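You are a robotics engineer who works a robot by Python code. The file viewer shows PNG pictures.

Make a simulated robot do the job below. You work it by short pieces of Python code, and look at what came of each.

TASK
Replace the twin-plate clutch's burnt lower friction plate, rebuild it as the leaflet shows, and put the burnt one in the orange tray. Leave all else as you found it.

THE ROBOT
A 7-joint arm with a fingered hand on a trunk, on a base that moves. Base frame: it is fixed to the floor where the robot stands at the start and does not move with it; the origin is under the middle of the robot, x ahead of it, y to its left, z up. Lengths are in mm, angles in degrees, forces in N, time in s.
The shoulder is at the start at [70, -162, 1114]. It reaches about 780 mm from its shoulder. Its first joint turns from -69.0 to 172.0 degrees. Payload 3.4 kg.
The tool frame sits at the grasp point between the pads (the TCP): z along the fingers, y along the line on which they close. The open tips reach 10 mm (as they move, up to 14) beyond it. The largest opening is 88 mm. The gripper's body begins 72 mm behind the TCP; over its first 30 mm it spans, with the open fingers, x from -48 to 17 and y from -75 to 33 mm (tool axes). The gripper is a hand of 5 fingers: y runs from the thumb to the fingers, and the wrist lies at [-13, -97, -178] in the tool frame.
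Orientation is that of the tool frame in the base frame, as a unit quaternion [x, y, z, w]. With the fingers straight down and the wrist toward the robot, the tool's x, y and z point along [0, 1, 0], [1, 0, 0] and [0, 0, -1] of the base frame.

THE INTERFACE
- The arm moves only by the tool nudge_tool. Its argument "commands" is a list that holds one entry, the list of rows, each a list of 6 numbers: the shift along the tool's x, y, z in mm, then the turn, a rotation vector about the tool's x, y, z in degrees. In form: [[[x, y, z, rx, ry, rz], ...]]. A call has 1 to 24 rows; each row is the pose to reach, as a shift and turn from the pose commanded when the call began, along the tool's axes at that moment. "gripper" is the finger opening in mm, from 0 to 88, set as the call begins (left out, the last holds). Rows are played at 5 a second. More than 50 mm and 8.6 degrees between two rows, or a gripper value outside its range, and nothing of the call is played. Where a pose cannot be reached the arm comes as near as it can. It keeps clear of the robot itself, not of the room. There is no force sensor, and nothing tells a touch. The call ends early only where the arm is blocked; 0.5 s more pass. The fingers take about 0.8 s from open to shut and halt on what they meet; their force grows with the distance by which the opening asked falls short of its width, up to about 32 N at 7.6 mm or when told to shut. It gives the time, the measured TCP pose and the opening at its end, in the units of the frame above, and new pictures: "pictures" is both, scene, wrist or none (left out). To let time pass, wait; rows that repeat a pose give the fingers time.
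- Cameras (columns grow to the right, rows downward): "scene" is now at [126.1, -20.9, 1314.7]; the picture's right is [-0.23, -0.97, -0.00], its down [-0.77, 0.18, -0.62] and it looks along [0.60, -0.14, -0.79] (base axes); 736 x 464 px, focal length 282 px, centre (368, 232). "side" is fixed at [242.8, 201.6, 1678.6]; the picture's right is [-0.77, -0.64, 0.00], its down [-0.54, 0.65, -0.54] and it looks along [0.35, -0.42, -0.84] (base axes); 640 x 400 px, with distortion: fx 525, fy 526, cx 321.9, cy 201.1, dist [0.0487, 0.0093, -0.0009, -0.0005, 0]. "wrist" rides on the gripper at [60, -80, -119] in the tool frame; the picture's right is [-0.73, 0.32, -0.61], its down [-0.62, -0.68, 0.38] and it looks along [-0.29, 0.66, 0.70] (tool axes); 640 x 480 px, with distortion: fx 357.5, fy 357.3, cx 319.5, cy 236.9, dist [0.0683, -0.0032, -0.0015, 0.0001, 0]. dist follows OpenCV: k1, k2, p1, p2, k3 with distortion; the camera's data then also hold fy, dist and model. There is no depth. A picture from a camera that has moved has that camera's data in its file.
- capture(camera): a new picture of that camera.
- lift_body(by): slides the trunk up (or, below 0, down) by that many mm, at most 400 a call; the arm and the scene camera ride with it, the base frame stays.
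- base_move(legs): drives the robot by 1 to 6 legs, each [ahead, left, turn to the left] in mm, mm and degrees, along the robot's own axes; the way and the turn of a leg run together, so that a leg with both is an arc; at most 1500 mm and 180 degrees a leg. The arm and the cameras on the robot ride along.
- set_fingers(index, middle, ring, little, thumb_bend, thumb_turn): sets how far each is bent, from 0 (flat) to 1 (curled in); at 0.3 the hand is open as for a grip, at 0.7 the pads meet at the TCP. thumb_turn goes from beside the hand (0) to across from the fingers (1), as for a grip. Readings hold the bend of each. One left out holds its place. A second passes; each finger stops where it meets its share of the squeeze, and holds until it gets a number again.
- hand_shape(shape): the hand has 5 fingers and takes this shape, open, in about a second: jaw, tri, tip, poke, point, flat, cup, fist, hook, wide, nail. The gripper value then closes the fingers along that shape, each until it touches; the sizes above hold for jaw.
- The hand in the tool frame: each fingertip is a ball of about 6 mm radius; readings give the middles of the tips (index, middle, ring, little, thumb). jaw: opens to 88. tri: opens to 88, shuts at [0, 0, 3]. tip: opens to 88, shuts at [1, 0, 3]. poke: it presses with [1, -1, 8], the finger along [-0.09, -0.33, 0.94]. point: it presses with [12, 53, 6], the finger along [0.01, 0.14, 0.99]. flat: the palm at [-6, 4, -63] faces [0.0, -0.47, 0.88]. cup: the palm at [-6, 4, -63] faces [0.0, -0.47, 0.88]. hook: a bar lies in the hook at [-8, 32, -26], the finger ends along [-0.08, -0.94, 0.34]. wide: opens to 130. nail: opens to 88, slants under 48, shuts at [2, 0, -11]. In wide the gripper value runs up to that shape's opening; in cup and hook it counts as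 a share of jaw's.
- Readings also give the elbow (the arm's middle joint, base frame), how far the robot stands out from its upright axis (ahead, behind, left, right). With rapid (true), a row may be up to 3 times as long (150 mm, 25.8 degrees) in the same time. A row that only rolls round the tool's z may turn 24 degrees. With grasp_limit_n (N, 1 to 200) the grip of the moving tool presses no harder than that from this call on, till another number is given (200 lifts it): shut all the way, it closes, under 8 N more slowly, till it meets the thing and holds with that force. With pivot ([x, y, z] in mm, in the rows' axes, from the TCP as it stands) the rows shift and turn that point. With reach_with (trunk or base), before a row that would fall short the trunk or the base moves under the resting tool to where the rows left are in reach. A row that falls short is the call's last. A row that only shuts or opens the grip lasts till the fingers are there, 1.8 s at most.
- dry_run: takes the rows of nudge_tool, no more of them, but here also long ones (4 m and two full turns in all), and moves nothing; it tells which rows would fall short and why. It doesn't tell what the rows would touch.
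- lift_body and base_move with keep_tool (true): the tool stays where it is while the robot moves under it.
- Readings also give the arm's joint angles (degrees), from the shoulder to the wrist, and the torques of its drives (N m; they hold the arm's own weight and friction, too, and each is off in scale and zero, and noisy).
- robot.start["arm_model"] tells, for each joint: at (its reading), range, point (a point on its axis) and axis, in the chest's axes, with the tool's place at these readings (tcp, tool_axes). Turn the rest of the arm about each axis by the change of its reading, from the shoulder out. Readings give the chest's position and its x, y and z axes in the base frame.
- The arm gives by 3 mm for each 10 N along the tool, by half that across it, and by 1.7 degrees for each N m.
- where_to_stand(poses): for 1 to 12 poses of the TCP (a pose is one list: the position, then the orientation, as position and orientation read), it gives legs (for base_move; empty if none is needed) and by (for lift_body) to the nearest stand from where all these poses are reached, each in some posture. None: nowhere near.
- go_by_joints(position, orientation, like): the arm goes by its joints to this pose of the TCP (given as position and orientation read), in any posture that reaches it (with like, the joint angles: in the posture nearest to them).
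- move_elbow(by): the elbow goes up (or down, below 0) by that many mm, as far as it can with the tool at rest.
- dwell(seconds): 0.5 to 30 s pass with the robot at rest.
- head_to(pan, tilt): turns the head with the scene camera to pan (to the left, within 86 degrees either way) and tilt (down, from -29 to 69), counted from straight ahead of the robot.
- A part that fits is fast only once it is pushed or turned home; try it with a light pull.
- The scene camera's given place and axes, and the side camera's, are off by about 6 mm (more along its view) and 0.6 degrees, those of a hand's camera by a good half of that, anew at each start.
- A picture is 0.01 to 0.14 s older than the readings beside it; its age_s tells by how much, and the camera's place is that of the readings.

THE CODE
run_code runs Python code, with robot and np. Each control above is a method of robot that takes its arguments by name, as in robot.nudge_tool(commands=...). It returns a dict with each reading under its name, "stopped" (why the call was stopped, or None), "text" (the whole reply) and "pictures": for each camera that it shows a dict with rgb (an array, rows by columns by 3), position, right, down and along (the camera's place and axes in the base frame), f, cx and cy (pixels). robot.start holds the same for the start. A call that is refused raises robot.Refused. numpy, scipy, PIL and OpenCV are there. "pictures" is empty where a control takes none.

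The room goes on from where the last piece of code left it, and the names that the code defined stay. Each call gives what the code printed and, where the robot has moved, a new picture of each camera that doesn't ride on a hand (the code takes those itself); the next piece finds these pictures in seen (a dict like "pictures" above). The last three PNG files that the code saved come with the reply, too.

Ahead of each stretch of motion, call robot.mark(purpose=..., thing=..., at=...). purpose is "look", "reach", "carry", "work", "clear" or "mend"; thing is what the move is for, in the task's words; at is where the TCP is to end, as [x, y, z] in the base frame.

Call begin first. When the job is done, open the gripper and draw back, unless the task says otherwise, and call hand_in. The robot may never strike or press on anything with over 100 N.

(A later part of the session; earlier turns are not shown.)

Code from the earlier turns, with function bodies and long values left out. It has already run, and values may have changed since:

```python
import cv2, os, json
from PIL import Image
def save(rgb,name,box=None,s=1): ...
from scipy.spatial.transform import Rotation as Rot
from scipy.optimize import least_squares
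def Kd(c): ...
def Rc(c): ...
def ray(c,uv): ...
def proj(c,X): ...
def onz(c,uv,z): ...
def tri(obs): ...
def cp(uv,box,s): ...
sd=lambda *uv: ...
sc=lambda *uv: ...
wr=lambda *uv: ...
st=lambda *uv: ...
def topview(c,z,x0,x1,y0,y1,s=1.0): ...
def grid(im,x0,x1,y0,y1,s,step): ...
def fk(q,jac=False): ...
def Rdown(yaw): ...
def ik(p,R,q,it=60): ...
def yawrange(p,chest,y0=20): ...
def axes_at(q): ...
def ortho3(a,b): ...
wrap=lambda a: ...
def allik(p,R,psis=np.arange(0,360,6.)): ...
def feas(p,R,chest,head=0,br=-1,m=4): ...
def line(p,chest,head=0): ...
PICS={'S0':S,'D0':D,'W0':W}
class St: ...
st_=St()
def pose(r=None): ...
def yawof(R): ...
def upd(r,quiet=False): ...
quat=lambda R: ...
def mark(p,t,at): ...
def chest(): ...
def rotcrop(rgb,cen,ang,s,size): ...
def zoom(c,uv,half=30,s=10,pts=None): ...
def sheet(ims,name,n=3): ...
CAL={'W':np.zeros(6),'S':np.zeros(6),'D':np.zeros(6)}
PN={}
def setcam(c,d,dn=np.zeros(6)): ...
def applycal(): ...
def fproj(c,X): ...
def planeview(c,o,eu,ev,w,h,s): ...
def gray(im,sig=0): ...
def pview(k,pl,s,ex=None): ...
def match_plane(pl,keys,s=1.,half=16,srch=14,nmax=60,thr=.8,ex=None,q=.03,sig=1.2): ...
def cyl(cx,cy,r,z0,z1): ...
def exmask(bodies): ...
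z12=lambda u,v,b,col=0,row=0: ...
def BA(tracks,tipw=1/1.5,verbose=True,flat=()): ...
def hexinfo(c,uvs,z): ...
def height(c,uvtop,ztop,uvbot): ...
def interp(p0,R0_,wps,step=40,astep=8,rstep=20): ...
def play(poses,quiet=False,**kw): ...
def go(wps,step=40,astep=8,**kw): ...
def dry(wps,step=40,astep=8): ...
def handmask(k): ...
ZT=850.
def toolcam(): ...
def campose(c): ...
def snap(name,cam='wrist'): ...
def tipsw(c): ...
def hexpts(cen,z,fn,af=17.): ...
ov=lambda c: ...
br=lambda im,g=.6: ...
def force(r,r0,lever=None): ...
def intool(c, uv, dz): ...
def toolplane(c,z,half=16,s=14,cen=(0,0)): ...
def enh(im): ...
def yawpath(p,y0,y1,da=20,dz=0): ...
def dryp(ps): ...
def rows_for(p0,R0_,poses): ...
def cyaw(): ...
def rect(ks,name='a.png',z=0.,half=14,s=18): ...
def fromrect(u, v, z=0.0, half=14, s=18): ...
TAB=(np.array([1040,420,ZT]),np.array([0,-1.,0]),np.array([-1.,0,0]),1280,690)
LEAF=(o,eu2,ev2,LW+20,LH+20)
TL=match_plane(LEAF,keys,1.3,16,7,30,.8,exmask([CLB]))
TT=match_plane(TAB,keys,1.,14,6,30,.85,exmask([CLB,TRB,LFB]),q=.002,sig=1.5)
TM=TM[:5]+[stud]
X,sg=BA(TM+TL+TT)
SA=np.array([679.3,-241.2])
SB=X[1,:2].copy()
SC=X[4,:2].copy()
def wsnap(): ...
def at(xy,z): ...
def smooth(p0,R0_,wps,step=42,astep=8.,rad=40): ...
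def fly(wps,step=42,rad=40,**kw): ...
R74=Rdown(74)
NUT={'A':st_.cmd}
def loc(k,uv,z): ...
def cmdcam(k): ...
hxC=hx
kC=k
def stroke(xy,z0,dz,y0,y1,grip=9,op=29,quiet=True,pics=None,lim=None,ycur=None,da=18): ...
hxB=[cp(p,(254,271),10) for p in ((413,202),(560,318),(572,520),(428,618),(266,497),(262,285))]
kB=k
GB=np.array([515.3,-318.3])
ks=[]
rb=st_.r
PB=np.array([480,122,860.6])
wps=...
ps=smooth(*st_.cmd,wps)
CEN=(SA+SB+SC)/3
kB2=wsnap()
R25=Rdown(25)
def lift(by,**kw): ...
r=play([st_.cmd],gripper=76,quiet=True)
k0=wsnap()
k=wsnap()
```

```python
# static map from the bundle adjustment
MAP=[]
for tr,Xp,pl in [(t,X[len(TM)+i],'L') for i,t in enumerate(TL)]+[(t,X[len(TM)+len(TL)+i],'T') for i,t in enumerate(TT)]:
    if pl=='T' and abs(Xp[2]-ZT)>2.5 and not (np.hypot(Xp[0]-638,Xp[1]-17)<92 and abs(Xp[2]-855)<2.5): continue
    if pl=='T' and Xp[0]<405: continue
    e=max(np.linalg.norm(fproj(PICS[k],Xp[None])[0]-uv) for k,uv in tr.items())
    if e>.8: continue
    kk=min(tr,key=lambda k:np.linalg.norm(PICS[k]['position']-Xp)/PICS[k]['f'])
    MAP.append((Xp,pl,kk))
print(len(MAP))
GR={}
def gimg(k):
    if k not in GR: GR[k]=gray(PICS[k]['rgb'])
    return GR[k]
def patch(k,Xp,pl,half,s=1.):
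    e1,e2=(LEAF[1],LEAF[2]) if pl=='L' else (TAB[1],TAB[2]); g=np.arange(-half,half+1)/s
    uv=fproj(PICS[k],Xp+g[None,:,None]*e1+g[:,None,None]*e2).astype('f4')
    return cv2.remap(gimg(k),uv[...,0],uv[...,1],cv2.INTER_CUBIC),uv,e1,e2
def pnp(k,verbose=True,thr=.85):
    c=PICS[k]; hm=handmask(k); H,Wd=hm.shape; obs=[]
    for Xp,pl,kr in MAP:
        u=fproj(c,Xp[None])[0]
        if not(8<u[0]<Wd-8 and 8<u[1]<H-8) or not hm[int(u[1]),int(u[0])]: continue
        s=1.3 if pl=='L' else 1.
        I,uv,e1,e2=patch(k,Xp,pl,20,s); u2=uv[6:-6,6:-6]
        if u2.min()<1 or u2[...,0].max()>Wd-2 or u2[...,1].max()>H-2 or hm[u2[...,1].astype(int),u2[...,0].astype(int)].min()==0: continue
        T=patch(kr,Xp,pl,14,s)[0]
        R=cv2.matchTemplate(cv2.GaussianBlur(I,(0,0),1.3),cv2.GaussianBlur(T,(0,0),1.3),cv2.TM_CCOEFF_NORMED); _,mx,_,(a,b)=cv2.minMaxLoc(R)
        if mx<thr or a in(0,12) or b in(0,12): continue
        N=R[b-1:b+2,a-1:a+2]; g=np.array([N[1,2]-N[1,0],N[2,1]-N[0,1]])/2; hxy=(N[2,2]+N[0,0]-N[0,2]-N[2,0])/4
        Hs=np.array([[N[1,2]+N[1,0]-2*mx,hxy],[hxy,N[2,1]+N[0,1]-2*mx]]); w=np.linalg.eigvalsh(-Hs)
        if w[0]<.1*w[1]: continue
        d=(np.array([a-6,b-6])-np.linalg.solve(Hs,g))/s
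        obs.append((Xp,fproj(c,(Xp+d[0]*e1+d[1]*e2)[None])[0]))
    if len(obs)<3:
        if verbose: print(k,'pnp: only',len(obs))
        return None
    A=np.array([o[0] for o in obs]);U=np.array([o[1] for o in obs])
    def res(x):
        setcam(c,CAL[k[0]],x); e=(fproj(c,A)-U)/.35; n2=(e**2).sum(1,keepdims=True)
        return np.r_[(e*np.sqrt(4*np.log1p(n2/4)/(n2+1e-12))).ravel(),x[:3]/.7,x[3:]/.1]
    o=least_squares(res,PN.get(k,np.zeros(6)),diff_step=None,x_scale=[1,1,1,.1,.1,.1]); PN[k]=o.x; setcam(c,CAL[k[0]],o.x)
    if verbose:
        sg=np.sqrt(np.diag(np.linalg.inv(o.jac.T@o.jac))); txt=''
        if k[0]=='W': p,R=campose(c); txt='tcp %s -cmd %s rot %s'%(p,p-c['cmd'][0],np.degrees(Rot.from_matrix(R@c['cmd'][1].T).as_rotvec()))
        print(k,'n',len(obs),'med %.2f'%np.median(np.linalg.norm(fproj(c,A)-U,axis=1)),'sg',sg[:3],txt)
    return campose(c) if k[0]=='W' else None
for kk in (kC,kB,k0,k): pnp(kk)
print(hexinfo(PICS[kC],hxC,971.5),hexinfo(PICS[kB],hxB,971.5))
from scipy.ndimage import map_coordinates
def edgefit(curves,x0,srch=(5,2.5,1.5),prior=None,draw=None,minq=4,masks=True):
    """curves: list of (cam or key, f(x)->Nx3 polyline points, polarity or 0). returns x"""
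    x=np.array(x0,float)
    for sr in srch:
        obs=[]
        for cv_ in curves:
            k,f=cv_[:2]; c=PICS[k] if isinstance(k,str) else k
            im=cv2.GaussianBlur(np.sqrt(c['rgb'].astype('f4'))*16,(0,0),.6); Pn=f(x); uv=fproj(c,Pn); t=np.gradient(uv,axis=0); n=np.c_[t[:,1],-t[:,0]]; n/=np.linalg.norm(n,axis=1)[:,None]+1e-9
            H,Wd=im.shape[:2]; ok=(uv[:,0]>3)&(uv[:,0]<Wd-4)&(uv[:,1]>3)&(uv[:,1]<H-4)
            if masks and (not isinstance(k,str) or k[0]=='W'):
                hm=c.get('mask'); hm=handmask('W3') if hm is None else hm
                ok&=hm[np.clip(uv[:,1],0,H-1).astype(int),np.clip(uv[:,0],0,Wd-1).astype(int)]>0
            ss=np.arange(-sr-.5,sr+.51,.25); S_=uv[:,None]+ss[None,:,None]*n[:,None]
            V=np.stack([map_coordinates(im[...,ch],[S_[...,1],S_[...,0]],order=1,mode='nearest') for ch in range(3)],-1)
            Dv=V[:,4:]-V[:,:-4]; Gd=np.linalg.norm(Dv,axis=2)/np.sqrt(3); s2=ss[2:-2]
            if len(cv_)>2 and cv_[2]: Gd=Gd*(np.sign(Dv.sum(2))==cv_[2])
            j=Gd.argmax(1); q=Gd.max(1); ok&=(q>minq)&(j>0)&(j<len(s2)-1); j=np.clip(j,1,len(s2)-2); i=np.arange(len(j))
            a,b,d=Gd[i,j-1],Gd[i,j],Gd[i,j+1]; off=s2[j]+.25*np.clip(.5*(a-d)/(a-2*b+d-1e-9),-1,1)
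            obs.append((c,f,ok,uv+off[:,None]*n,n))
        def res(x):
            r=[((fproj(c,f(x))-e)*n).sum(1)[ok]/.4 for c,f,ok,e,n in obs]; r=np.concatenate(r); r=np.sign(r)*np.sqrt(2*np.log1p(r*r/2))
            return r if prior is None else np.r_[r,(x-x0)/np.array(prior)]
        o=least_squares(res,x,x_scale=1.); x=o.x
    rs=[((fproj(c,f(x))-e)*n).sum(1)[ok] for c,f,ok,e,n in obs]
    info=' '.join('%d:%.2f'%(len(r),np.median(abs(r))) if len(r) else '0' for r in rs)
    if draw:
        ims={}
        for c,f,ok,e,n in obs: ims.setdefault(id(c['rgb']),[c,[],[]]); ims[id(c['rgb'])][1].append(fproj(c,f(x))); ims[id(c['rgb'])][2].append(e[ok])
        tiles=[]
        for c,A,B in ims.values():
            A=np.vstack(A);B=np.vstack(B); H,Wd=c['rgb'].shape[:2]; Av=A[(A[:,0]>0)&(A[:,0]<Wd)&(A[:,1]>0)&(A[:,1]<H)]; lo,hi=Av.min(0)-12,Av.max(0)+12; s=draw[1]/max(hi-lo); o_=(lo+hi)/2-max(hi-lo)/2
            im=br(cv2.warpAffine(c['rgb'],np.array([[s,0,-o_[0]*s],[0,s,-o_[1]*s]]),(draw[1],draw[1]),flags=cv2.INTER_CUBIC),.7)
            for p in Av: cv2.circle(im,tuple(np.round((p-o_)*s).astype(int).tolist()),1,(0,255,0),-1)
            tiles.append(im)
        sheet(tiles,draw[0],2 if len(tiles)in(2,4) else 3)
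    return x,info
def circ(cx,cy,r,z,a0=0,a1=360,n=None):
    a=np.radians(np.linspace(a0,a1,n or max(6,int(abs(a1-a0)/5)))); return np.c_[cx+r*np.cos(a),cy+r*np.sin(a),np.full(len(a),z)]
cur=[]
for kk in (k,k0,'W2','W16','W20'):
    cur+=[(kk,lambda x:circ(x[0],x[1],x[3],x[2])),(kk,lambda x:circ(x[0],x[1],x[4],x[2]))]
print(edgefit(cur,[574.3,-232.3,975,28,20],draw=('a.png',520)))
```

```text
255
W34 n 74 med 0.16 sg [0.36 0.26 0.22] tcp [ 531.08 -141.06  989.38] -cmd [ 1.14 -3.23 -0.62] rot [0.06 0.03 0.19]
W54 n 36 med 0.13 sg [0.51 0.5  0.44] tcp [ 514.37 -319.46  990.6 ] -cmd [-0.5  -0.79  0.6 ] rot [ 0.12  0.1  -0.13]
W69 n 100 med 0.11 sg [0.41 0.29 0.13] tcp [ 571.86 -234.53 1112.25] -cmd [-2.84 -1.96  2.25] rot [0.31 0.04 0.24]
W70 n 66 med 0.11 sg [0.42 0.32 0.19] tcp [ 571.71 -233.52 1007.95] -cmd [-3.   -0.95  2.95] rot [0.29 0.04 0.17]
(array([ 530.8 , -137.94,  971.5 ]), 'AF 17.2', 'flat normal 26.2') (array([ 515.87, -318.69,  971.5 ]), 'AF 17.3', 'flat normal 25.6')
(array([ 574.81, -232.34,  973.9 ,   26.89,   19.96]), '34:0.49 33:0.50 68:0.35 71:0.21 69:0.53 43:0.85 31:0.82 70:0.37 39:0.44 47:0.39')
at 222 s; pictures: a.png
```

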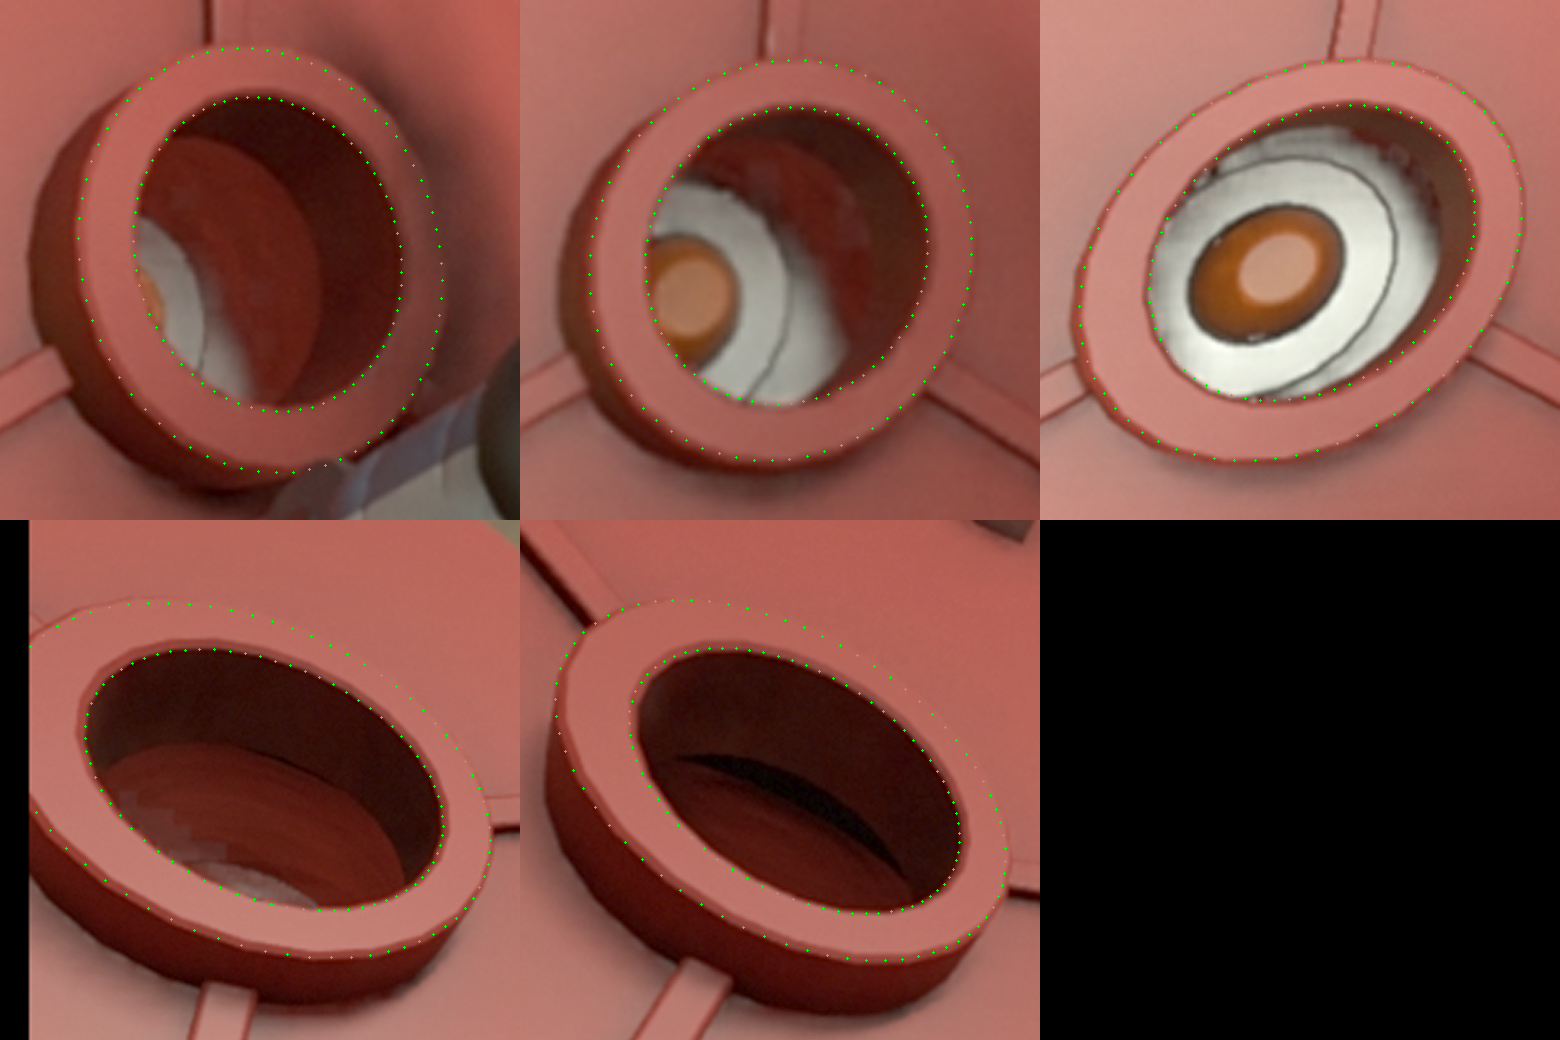

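```python
SC=np.array([530.5,-137.9]); SB=np.array([515.5,-318.7]); CEN=np.array([574.9,-232.5])
def rebase(k=None):
    k=k or wsnap(); o=pnp(k)
    if o is None: o=campose(PICS[k]); print('from readings',o[0]-st_.cmd[0])
    st_.cmd=(o[0].copy(),o[1].copy()); return k
rebase(k)
GCOV=at(CEN,970.8)
r=go([(GCOV+[0,0,10],R25),(GCOV,R25,10)],step=30); rb=r; k1=wsnap(); pnp(k1)
r=play([st_.cmd],gripper=44,grasp_limit_n=200); print(r['fingertips'],force(r,rb)[0]); k2=wsnap(); pnp(k2)
mark('carry','cover',GCOV+[0,0,40])
r=go([(GCOV+[0,0,8],R25)],step=4); print(r['fingertips'],force(r,rb)[0]); k3=wsnap(); pnp(k3)
sheet([PICS[k]['rgb'] for k in (k2,k3)],'a.png',2)
```

```text
W70 n 67 med 0.11 sg [0.42 0.32 0.19] tcp [ 571.73 -233.52 1007.9 ] -cmd [-2.98 -0.95  2.9 ] rot [0.28 0.03 0.17]
t=222.6 p [ 575.1 -232.4  970.1] yaw 24.7 z-ax [ 0.1  -0.06] gap 75.3 q [111.7, 71.1, -112.8, 123.3, 74.9, -52.1, 33.4]  
   err [ 0.2  0.1 -0.7] [-0.06 -0.1  -0.35]
W71 n 48 med 0.13 sg [0.43 0.31 0.22] tcp [ 574.52 -233.39  970.11] -cmd [-0.38 -0.89 -0.69] rot [-0.08 -0.08 -0.3 ]
t=223.7 p [ 573.8 -233.4  970.3] yaw 24.7 z-ax [0. 0.] gap 44.8 q [111.7, 71.2, -112.8, 123.3, 75.1, -52.0, 33.2]  
   err [-1.1 -0.9 -0.5] [ 0.    0.   -0.25]
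[[7.8, 29.8, 4.2], [-8.3, 27.9, 3.2], [-21.1, -6.2, -48.1], [-29.8, -7.5, -53.9], [-0.9, -28.5, 4.0]] [ 1.27 -0.18 -0.34]
W72 n 47 med 0.13 sg [0.43 0.32 0.23] tcp [ 573.81 -233.28  970.42] -cmd [-1.09 -0.78 -0.38] rot [-0.01 -0.05 -0.3 ]
t=224.7 p [ 574.8 -233.6  975.8] yaw 24.8 z-ax [-0.38 -0.17] gap 46.8 q [112.2, 71.0, -112.3, 123.1, 76.1, -53.0, 32.9]  
   err [-0.1 -1.1 -3. ] [-0.17  0.38 -0.19]
[[7.6, 30.3, 3.0], [-7.3, 28.7, 3.3], [-20.8, -4.5, -53.4], [-30.6, -5.4, -59.1], [0.0, -31.0, 3.4]] [2.46 1.61 5.93]
W73 n 48 med 0.14 sg [0.43 0.31 0.22] tcp [ 575.3  -233.14  974.83] -cmd [ 0.4  -0.64 -3.97] rot [-0.14  0.22 -0.24]
at 225 s; pictures: scene, side, a.png
```

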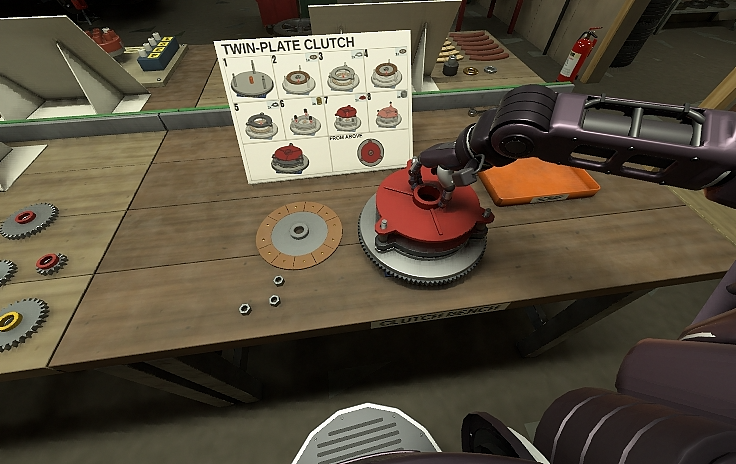

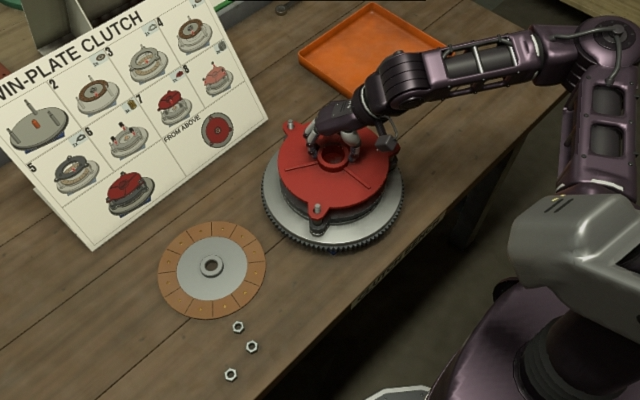

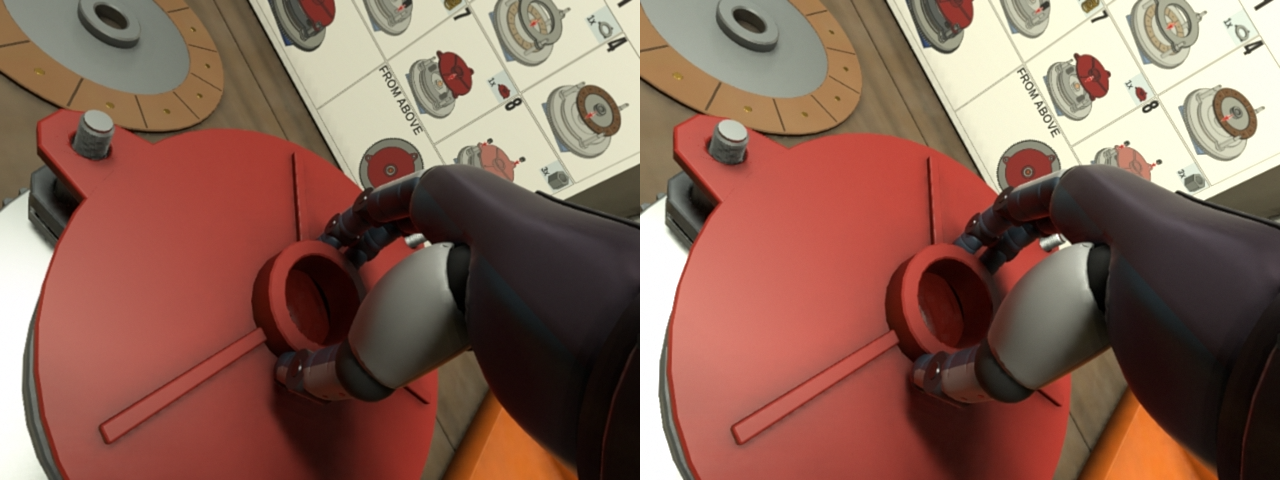

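```python
r=go([(GCOV+[0,0,30],R25,8),(GCOV+[0,0,66],R25,20)]); print(r['fingertips'],force(r,rb)[0]); k4=wsnap(); pnp(k4)
s=snap('S4','scene'); d=snap('D4','side')
sheet([br(zoom(s,(432,205),85,5)),br(zoom(d,(335,165),85,5))],'a.png',2); save(br(PICS[k4]['rgb'],.8),'b.png',None,1.5)
```

```text
t=226.1 p [ 575.  -231.8 1035.9] yaw 24.7 z-ax [-0.19 -0.29] gap 46.6 q [118.2, 70.0, -106.5, 120.8, 86.1, -61.1, 29.1]  
   err [ 0.1  0.7 -0.9] [-0.29  0.18 -0.25]
[[7.6, 30.3, 3.0], [-7.3, 29.0, 2.7], [-20.5, -4.0, -55.2], [-30.3, -3.6, -58.6], [1.0, -30.6, 2.7]] [3.9  2.09 5.56]
W74 n 69 med 0.11 sg [0.43 0.35 0.2 ] tcp [ 575.92 -232.75 1036.5 ] -cmd [ 1.02 -0.25 -0.3 ] rot [-0.16  0.23 -0.31]
at 226 s; pictures: scene, side, a.png, b.png
```

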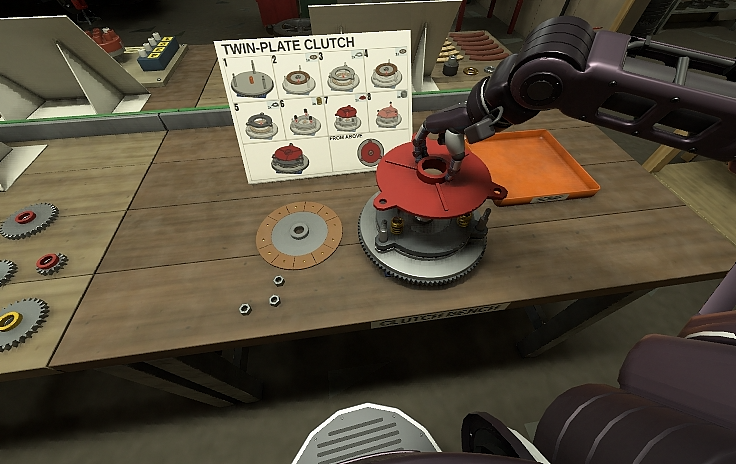

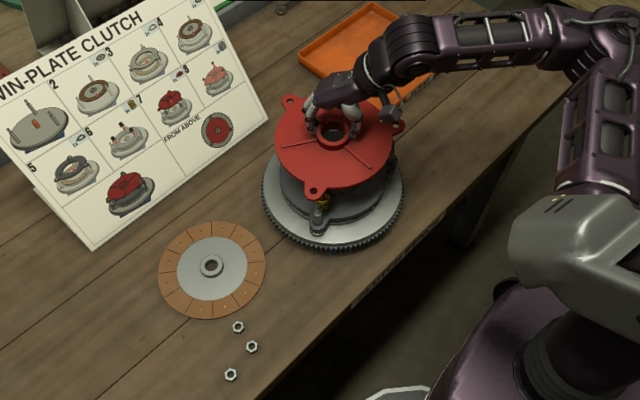

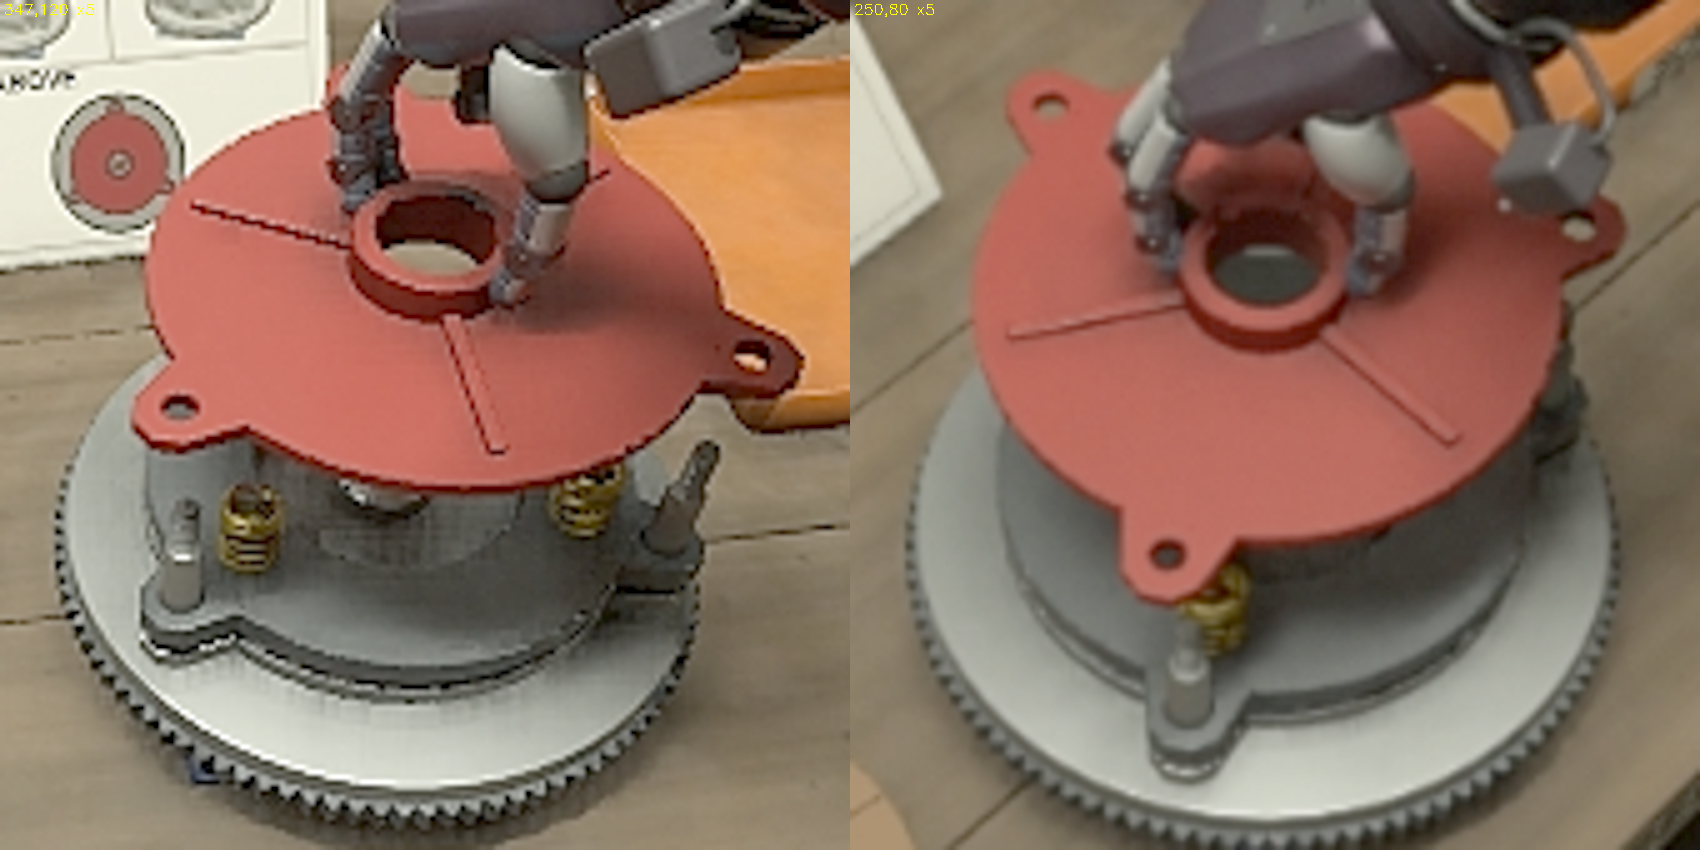

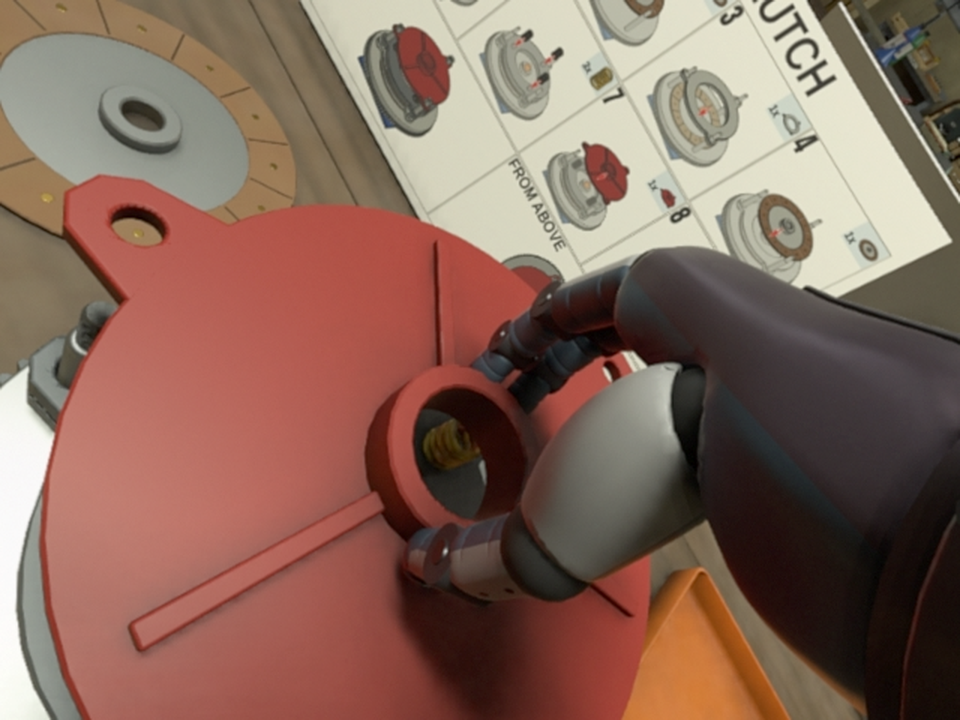

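```python
PCOV=np.array([485,-505,865.]); Rm5=Rdown(-5)
wps=[(np.array([500,-450,1030.]),Rdown(3)),(PCOV+[0,0,100],Rm5),(PCOV+[0,0,16],Rm5)]
ps=smooth(*st_.cmd,wps,step=32); print(len(ps),dryp(ps))
mark('carry','cover',PCOV)
r=play(ps); rb=r; k=rebase(); print(r['fingertips'])
s=snap('S5','scene'); d=snap('D5','side')
sheet([br(zoom(s,(428,228),75,6)),br(zoom(d,(335,175),75,6))],'a.png',2); save(br(PICS[k]['rgb'],.8),'b.png',None,1.5)
```

```text
13 every row is in reach
fingertips at the last pose, as now bent (base frame): [[516.0, -500.0, 879.0], [513.0, -516.0, 879.0], [479.0, -525.0, 937.0], [478.0, -535.0, 941.0], [454.0, -501.0, 879.0]]
t=230.0 p [ 485.8 -506.9  879.9] yaw -5.0 z-ax [-0.15  0.17] gap 46.2 q [114.2, 107.2, -122.1, 105.8, 75.5, -46.8, 8.6]  
   err [ 0.8 -1.9 -1.1] [ 0.17  0.15 -0.03]
W75 pnp: only 2
from readings [-0.07 -0.86 -0.37]
[[7.7, 29.7, 3.6], [-7.5, 29.3, 2.7], [-20.5, -4.0, -55.2], [-30.3, -3.6, -58.6], [0.4, -31.2, 2.6]]
at 230 s; pictures: scene, side, a.png, b.png
```

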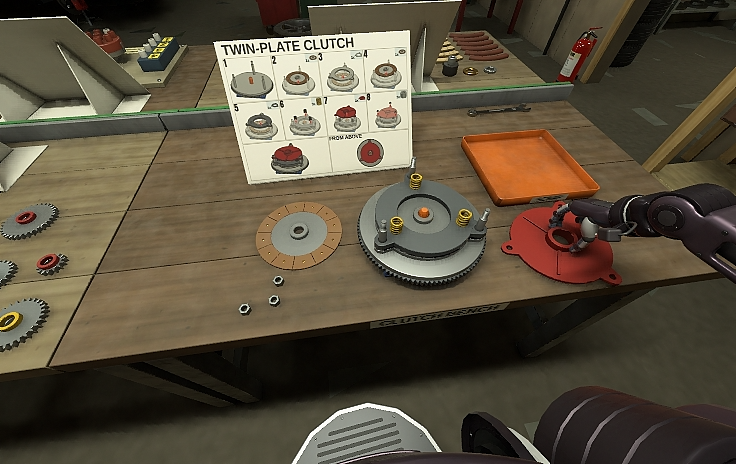

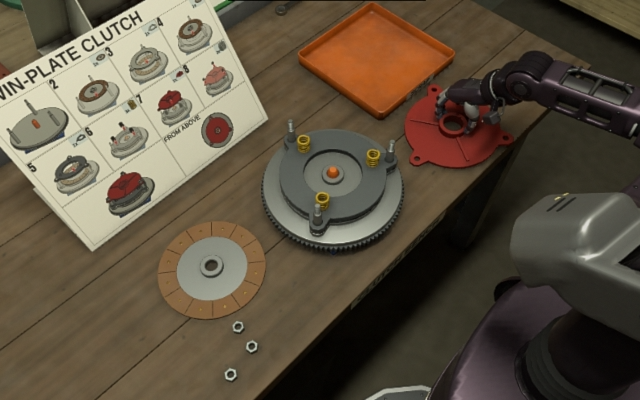

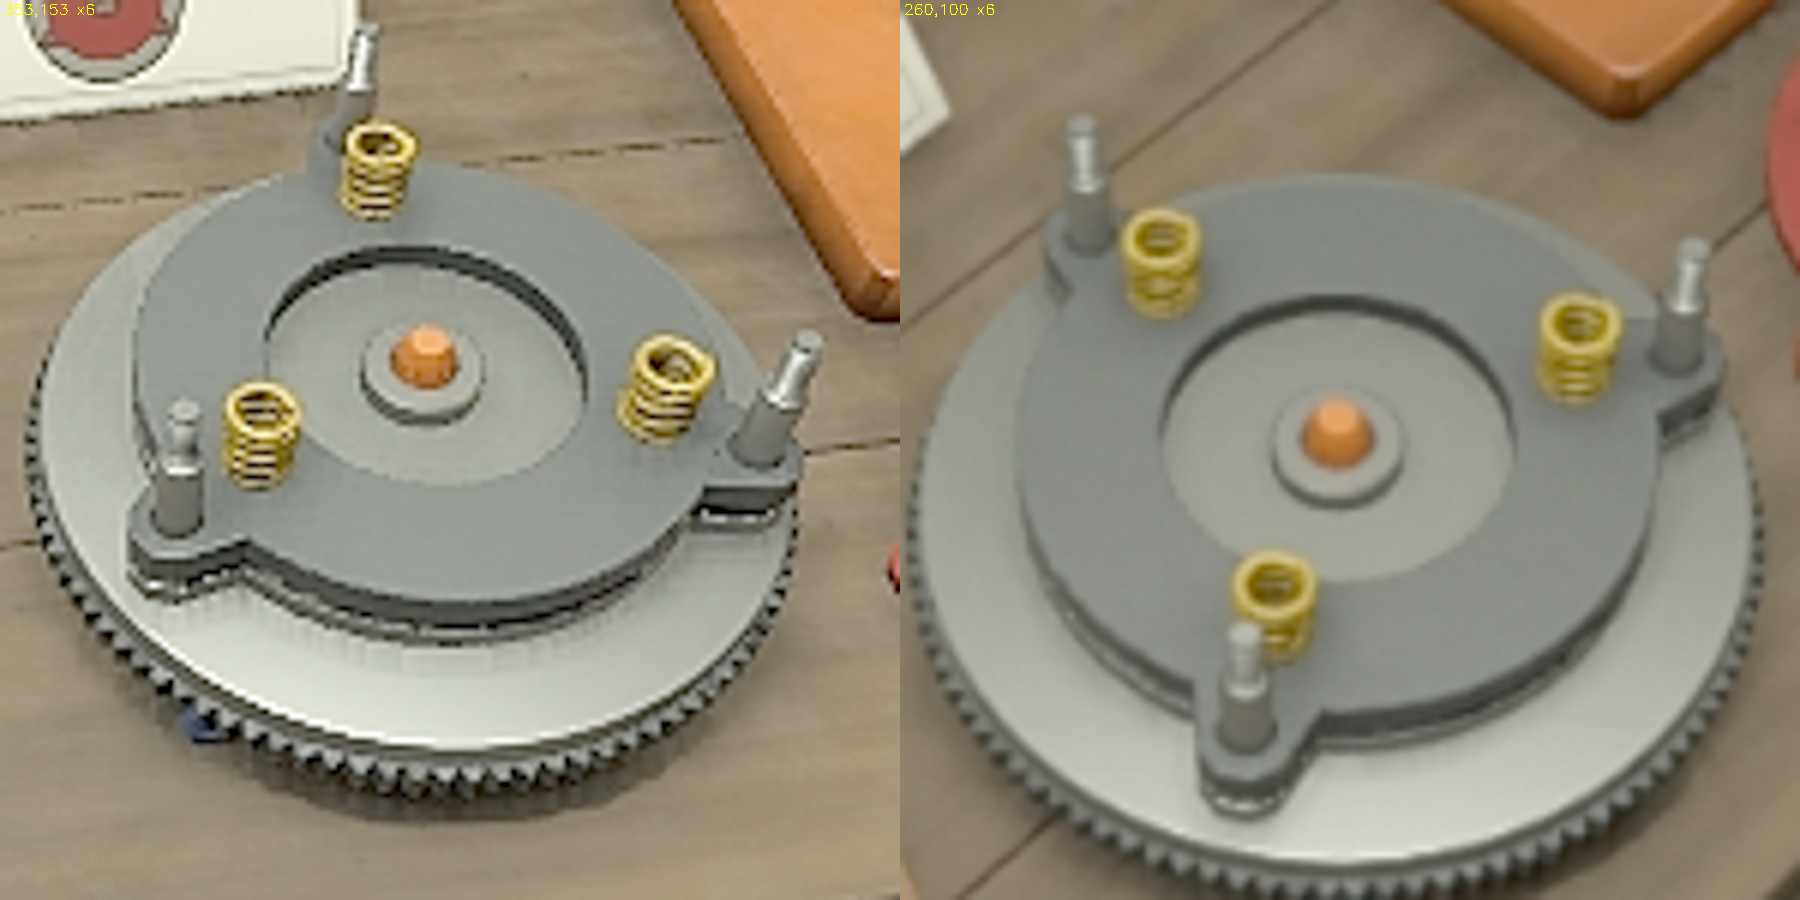

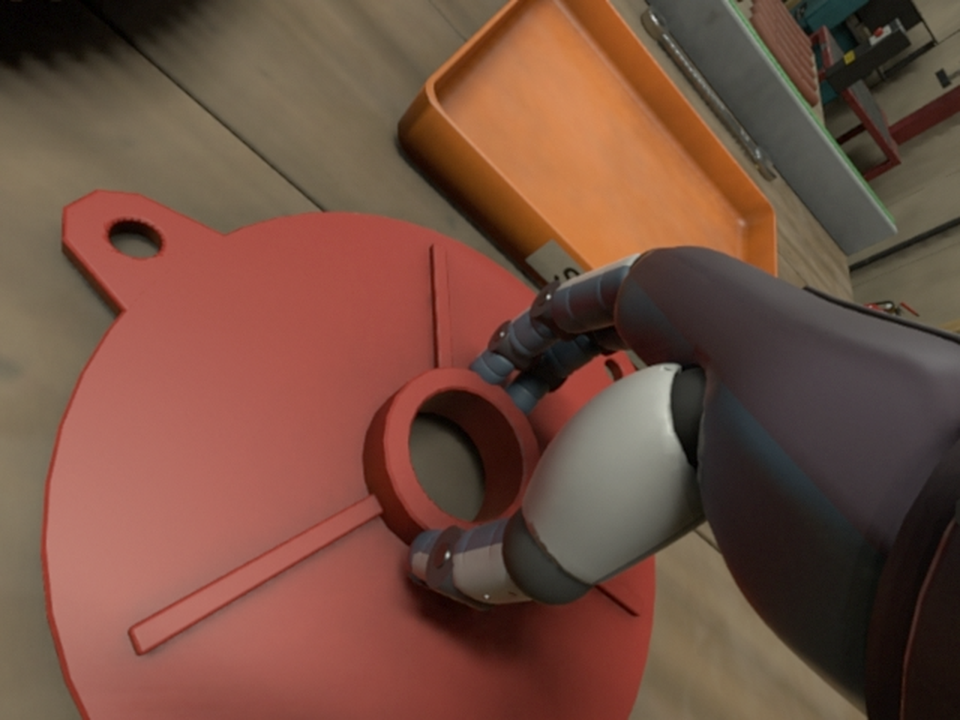

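```python
r=go([(PCOV+[0,0,5],Rm5),(PCOV+[0,0,-1],Rm5,3)],step=11); print(force(r,rb)[0]); kcv0=wsnap()
mark('clear','cover',PCOV+[0,0,40])
r=play([st_.cmd],gripper=74); print(force(r,rb)[0]); kcv1=wsnap(); PUT={'cover':st_.cmd}
pnp('S5'); s5=lambda u,v:cp((u,v),(353,153),6); d5=lambda u,v:cp((u-900,v),(260,100),6)
for nm,a,b in (('sprA',(381,141),(1162,233)),('sprB',(675,361),(1581,319)),('sprC',(264,405),(1275,577)),('pin',(428,338),(1336,412)),('stA',(367,30),(1081,122)),('stB',(809,342),(1694,248)),('stC',(184,408),(1245,632))):
    print(nm,*tri([(PICS['S5'],s5(*a)),(PICS['D5'],d5(*b))]))
cur=[]
for kk in ('S5','D5'):
    cur+=[(kk,lambda x:circ(x[0],x[1],x[3],x[2])),(kk,lambda x:circ(x[0],x[1],x[4],x[2])),(kk,lambda x:circ(x[0],x[1],x[3],x[5],-70,20)),(kk,lambda x:circ(x[0],x[1],x[4],x[5],135,215))]
print(edgefit(cur,[575,-232.5,926,53,94,916],srch=(2.5,1.5,1),draw=('a.png',800)))
```

```text
t=230.9 p [ 484.4 -505.1  870.5] yaw -5.2 z-ax [ 0.7 -0.6] gap 46.2 q [113.2, 106.8, -124.2, 105.7, 73.7, -43.4, 10.0]  
   err [-0.6 -0.1  6.5] [-0.6  -0.7  -0.19]
!! time: 230.9
position: [484.4, -505.1, 870.5]
orientation: [0.738, 0.674, 0.001, 0.008]
finger_gap: 46.2
shape: tri
bend: [0.48, 0.49, 1.0, 1.0, 0.49, 1.0]
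fingertips: [[6.6, 29.1, 2.9], [-7.5, 29.3, 2.7], [-20.5, -4.0, -55.2], [-30.3, -3.6, -58.6], [-0.5, -31.5, 2.0]]
joint angles: [113.2, 106.8, -124.2, 105.7, 73.7, -43.4, 10.0]
joint torques: [-0.24, -4.57, -0.42, 0.21, 0.23, 0.0, -0.08]
elbow: [133.3, -483.1, 1096.7]
joints allow a turn about the tool's z of: [60.0, -90.0]
trunk travel left (down, up): [-623.0, 317.0]
robot x, y, heading: [112.6, -20.9, 0.0]
stands out: [427.0, 261.0, 261.0, 545.0]
chest position: [112.5, -22.2, 1137.5]
chest axes: [[1.0, 0.0016, 0.0011], [-0.0016, 1.0, 0.002], [-0.0011, -0.002, 1.0]]
head pan, tilt: [-13.2, 52.0]
Traceback (most recent call last):
  File "code56", line 2, in <module>
    r=go([(PCOV+[0,0,5],Rm5),(PCOV+[0,0,-1],Rm5,3)],step=11); print(force(r,rb)[0]); kcv0=wsnap()
  File "code14", line 30, in go
    def go(wps,step=40,astep=8,**kw): return play(interp(*st_.cmd,wps,step,astep),**kw)
                                             ~~~~^^^^^^^^^^^^^^^^^^^^^^^^^^^^^^^^^^^^^^
  File "code14", line 28, in play
    if r['stopped'] or np.linalg.norm(e)>6: print('!!',r['text']); raise RuntimeError('stopped/short')
                                                                   ^^^^^^^^^^^^^^^^^^^^^^^^^^^^^^^^^^^
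RuntimeError: stopped/short
at 231 s; pictures: scene, side
```

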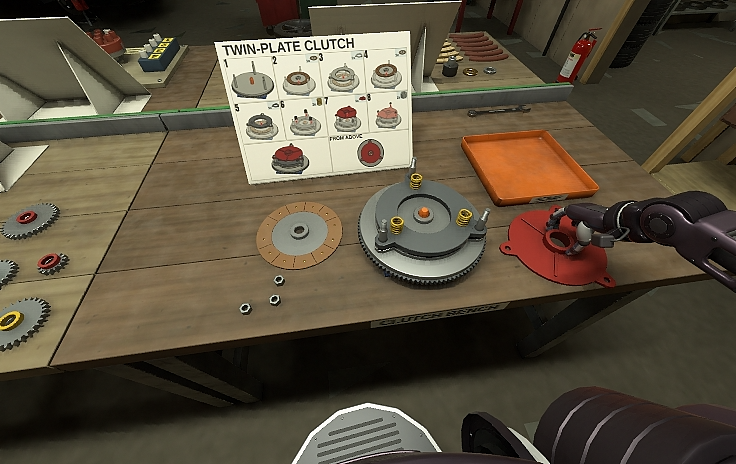

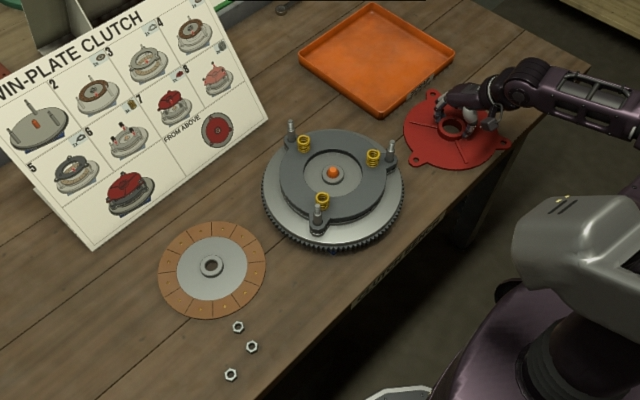

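```python
print(force(st_.r,rb)); kcv0=wsnap(); s=snap('S6','scene'); d=snap('D6','side'); pnp('S6')
cur=[]
for kk in ('S6','D6'): cur+=[(kk,lambda x:circ(x[0],x[1],x[3],x[2],*a)) for a in [(105,190)]]+[(kk,lambda x:circ(x[0],x[1],x[3],x[2],-15,68))]
print(edgefit(cur,[485,-505,857,93],srch=(2.5,1.5,1)))
sheet([br(zoom(s,(556,243),60,7)),br(zoom(d,(456,128),60,7))],'a.png',2); save(br(PICS[kcv0]['rgb'],.8),'b.png',None,1.5)
```

```text
(array([-1.28,  0.3 , -9.38]), array([-0.17, -0.02,  0.11, -0.04,  0.14,  0.11, -0.07]))
S6 n 213 med 0.10 sg [0.28 0.39 0.18] 
(array([ 484.62, -502.19,  858.39,   95.29]), '14:0.20 15:0.09 15:0.42 15:0.26')
at 231 s; pictures: a.png, b.png
```

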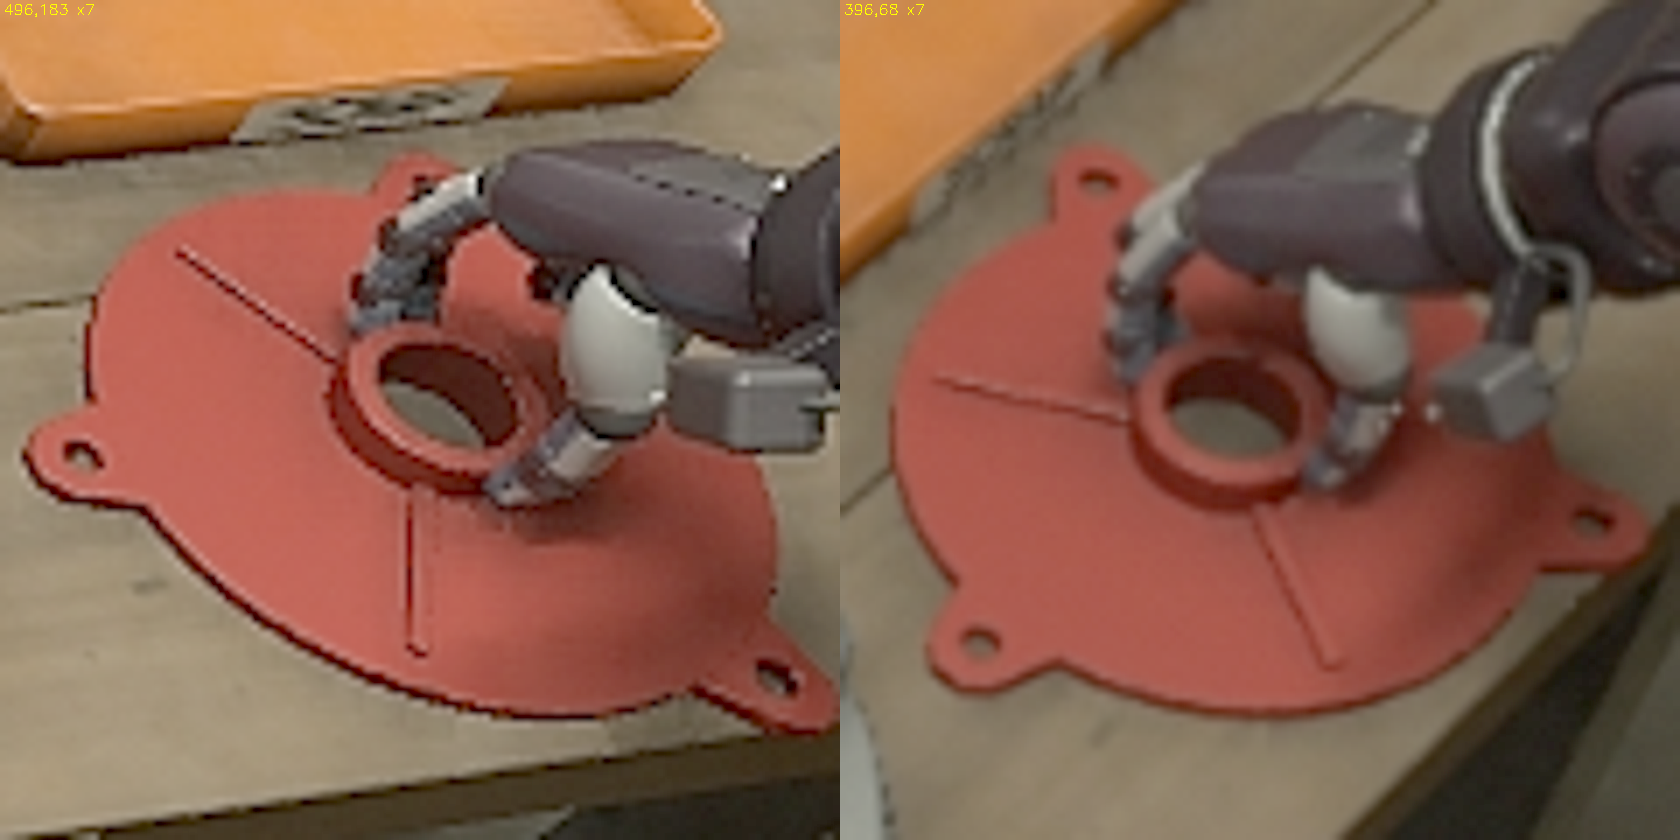

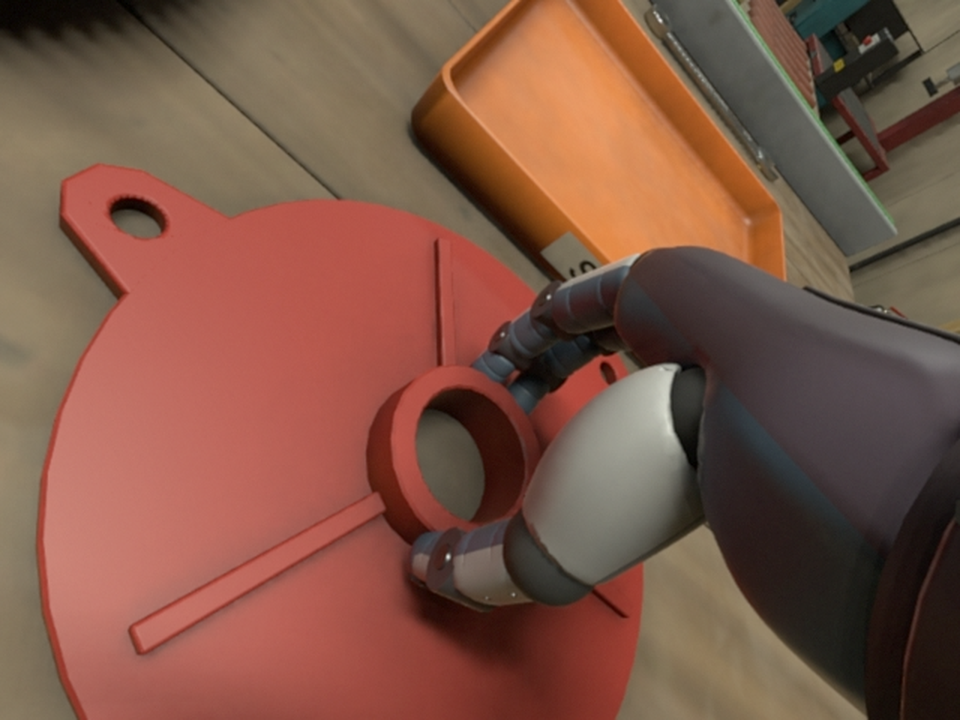

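```python
def play(poses,quiet=False,tol=9,**kw):
    for i in range(0,len(poses),24):
        ch=poses[i:i+24]; rows=rows_for(*st_.cmd,ch)
        r=upd(robot.nudge_tool(commands=[rows],**kw),quiet); kw.pop('gripper',None)
        st_.cmd=(ch[-1][0].copy(),ch[-1][1].copy()); p,R=pose()
        e=p-st_.cmd[0]; ea=np.degrees(Rot.from_matrix(R@st_.cmd[1].T).as_rotvec())
        if not quiet: print('   err',e,ea)
        if r['stopped'] or np.linalg.norm(e)>tol: print('!!',r['text']); raise RuntimeError('stopped/short')
    return r
mark('clear','cover',PCOV+[0,0,40])
r=play([(PCOV+[0,0,3],Rm5)],gripper=74); print(force(r,rb)[0]); kcv1=wsnap(); PUT={'cover':st_.cmd}
pnp('S5'); s5=lambda u,v:cp((u,v),(353,153),6); d5=lambda u,v:cp((u-900,v),(260,100),6)
for nm,a,b in (('sprA',(381,141),(1162,233)),('sprB',(675,361),(1581,319)),('sprC',(264,405),(1275,577)),('pin',(428,338),(1336,412)),('stA',(367,30),(1081,122)),('stB',(809,342),(1694,248)),('stC',(184,408),(1245,632))):
    print(nm,*tri([(PICS['S5'],s5(*a)),(PICS['D5'],d5(*b))]))
cur=[]
for kk in ('S5','D5'):
    cur+=[(kk,lambda x:circ(x[0],x[1],x[3],x[2])),(kk,lambda x:circ(x[0],x[1],x[4],x[2])),(kk,lambda x:circ(x[0],x[1],x[3],x[5],-70,20)),(kk,lambda x:circ(x[0],x[1],x[4],x[5],135,215))]
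print(edgefit(cur,[575,-232.5,926,53,94,916],srch=(2.5,1.5,1),draw=('a.png',800)))
save(br(PICS[kcv1]['rgb'],.8),'b.png',None,1.5)
```

```text
t=232.3 p [ 485.5 -503.2  868.3] yaw -5.1 z-ax [ 0.22 -0.42] gap 75.5 q [113.1, 106.7, -124.2, 105.7, 73.7, -43.4, 10.1]  
   err [0.5 1.8 0.3] [-0.42 -0.23 -0.11]
[-1.97 -0.34 -3.01]
S5 n 209 med 0.10 sg [0.29 0.4  0.2 ] 
sprA [ 647.28 -238.89  953.49] [array([ 0.1, -0.1]), array([-0.1,  0.1])]
sprB [ 533.59 -293.1   952.79] [array([ 0.1, -0. ]), array([-0. ,  0.1])]
sprC [ 544.46 -167.35  953.2 ] [array([ 0.1, -0.1]), array([-0. ,  0.2])]
pin [ 576.04 -233.29  932.7 ] [array([ 0.1, -0.1]), array([-0.1,  0.1])]
stA [ 682.06 -243.36  972.59] [array([ 0.2, -0.2]), array([-0.1,  0.3])]
stB [ 515.84 -320.33  973.45] [array([ 0., -0.]), array([-0.,  0.])]
stC [ 530.39 -138.03  975.51] [array([-0.,  0.]), array([ 0., -0.])]
(array([ 574.76, -232.71,  925.02,   51.77,   95.23,  914.77]), '69:0.20 60:0.23 18:0.18 5:0.56 64:0.16 41:0.28 18:0.17 8:0.74')
at 232 s; pictures: scene, side, a.png, b.png
```

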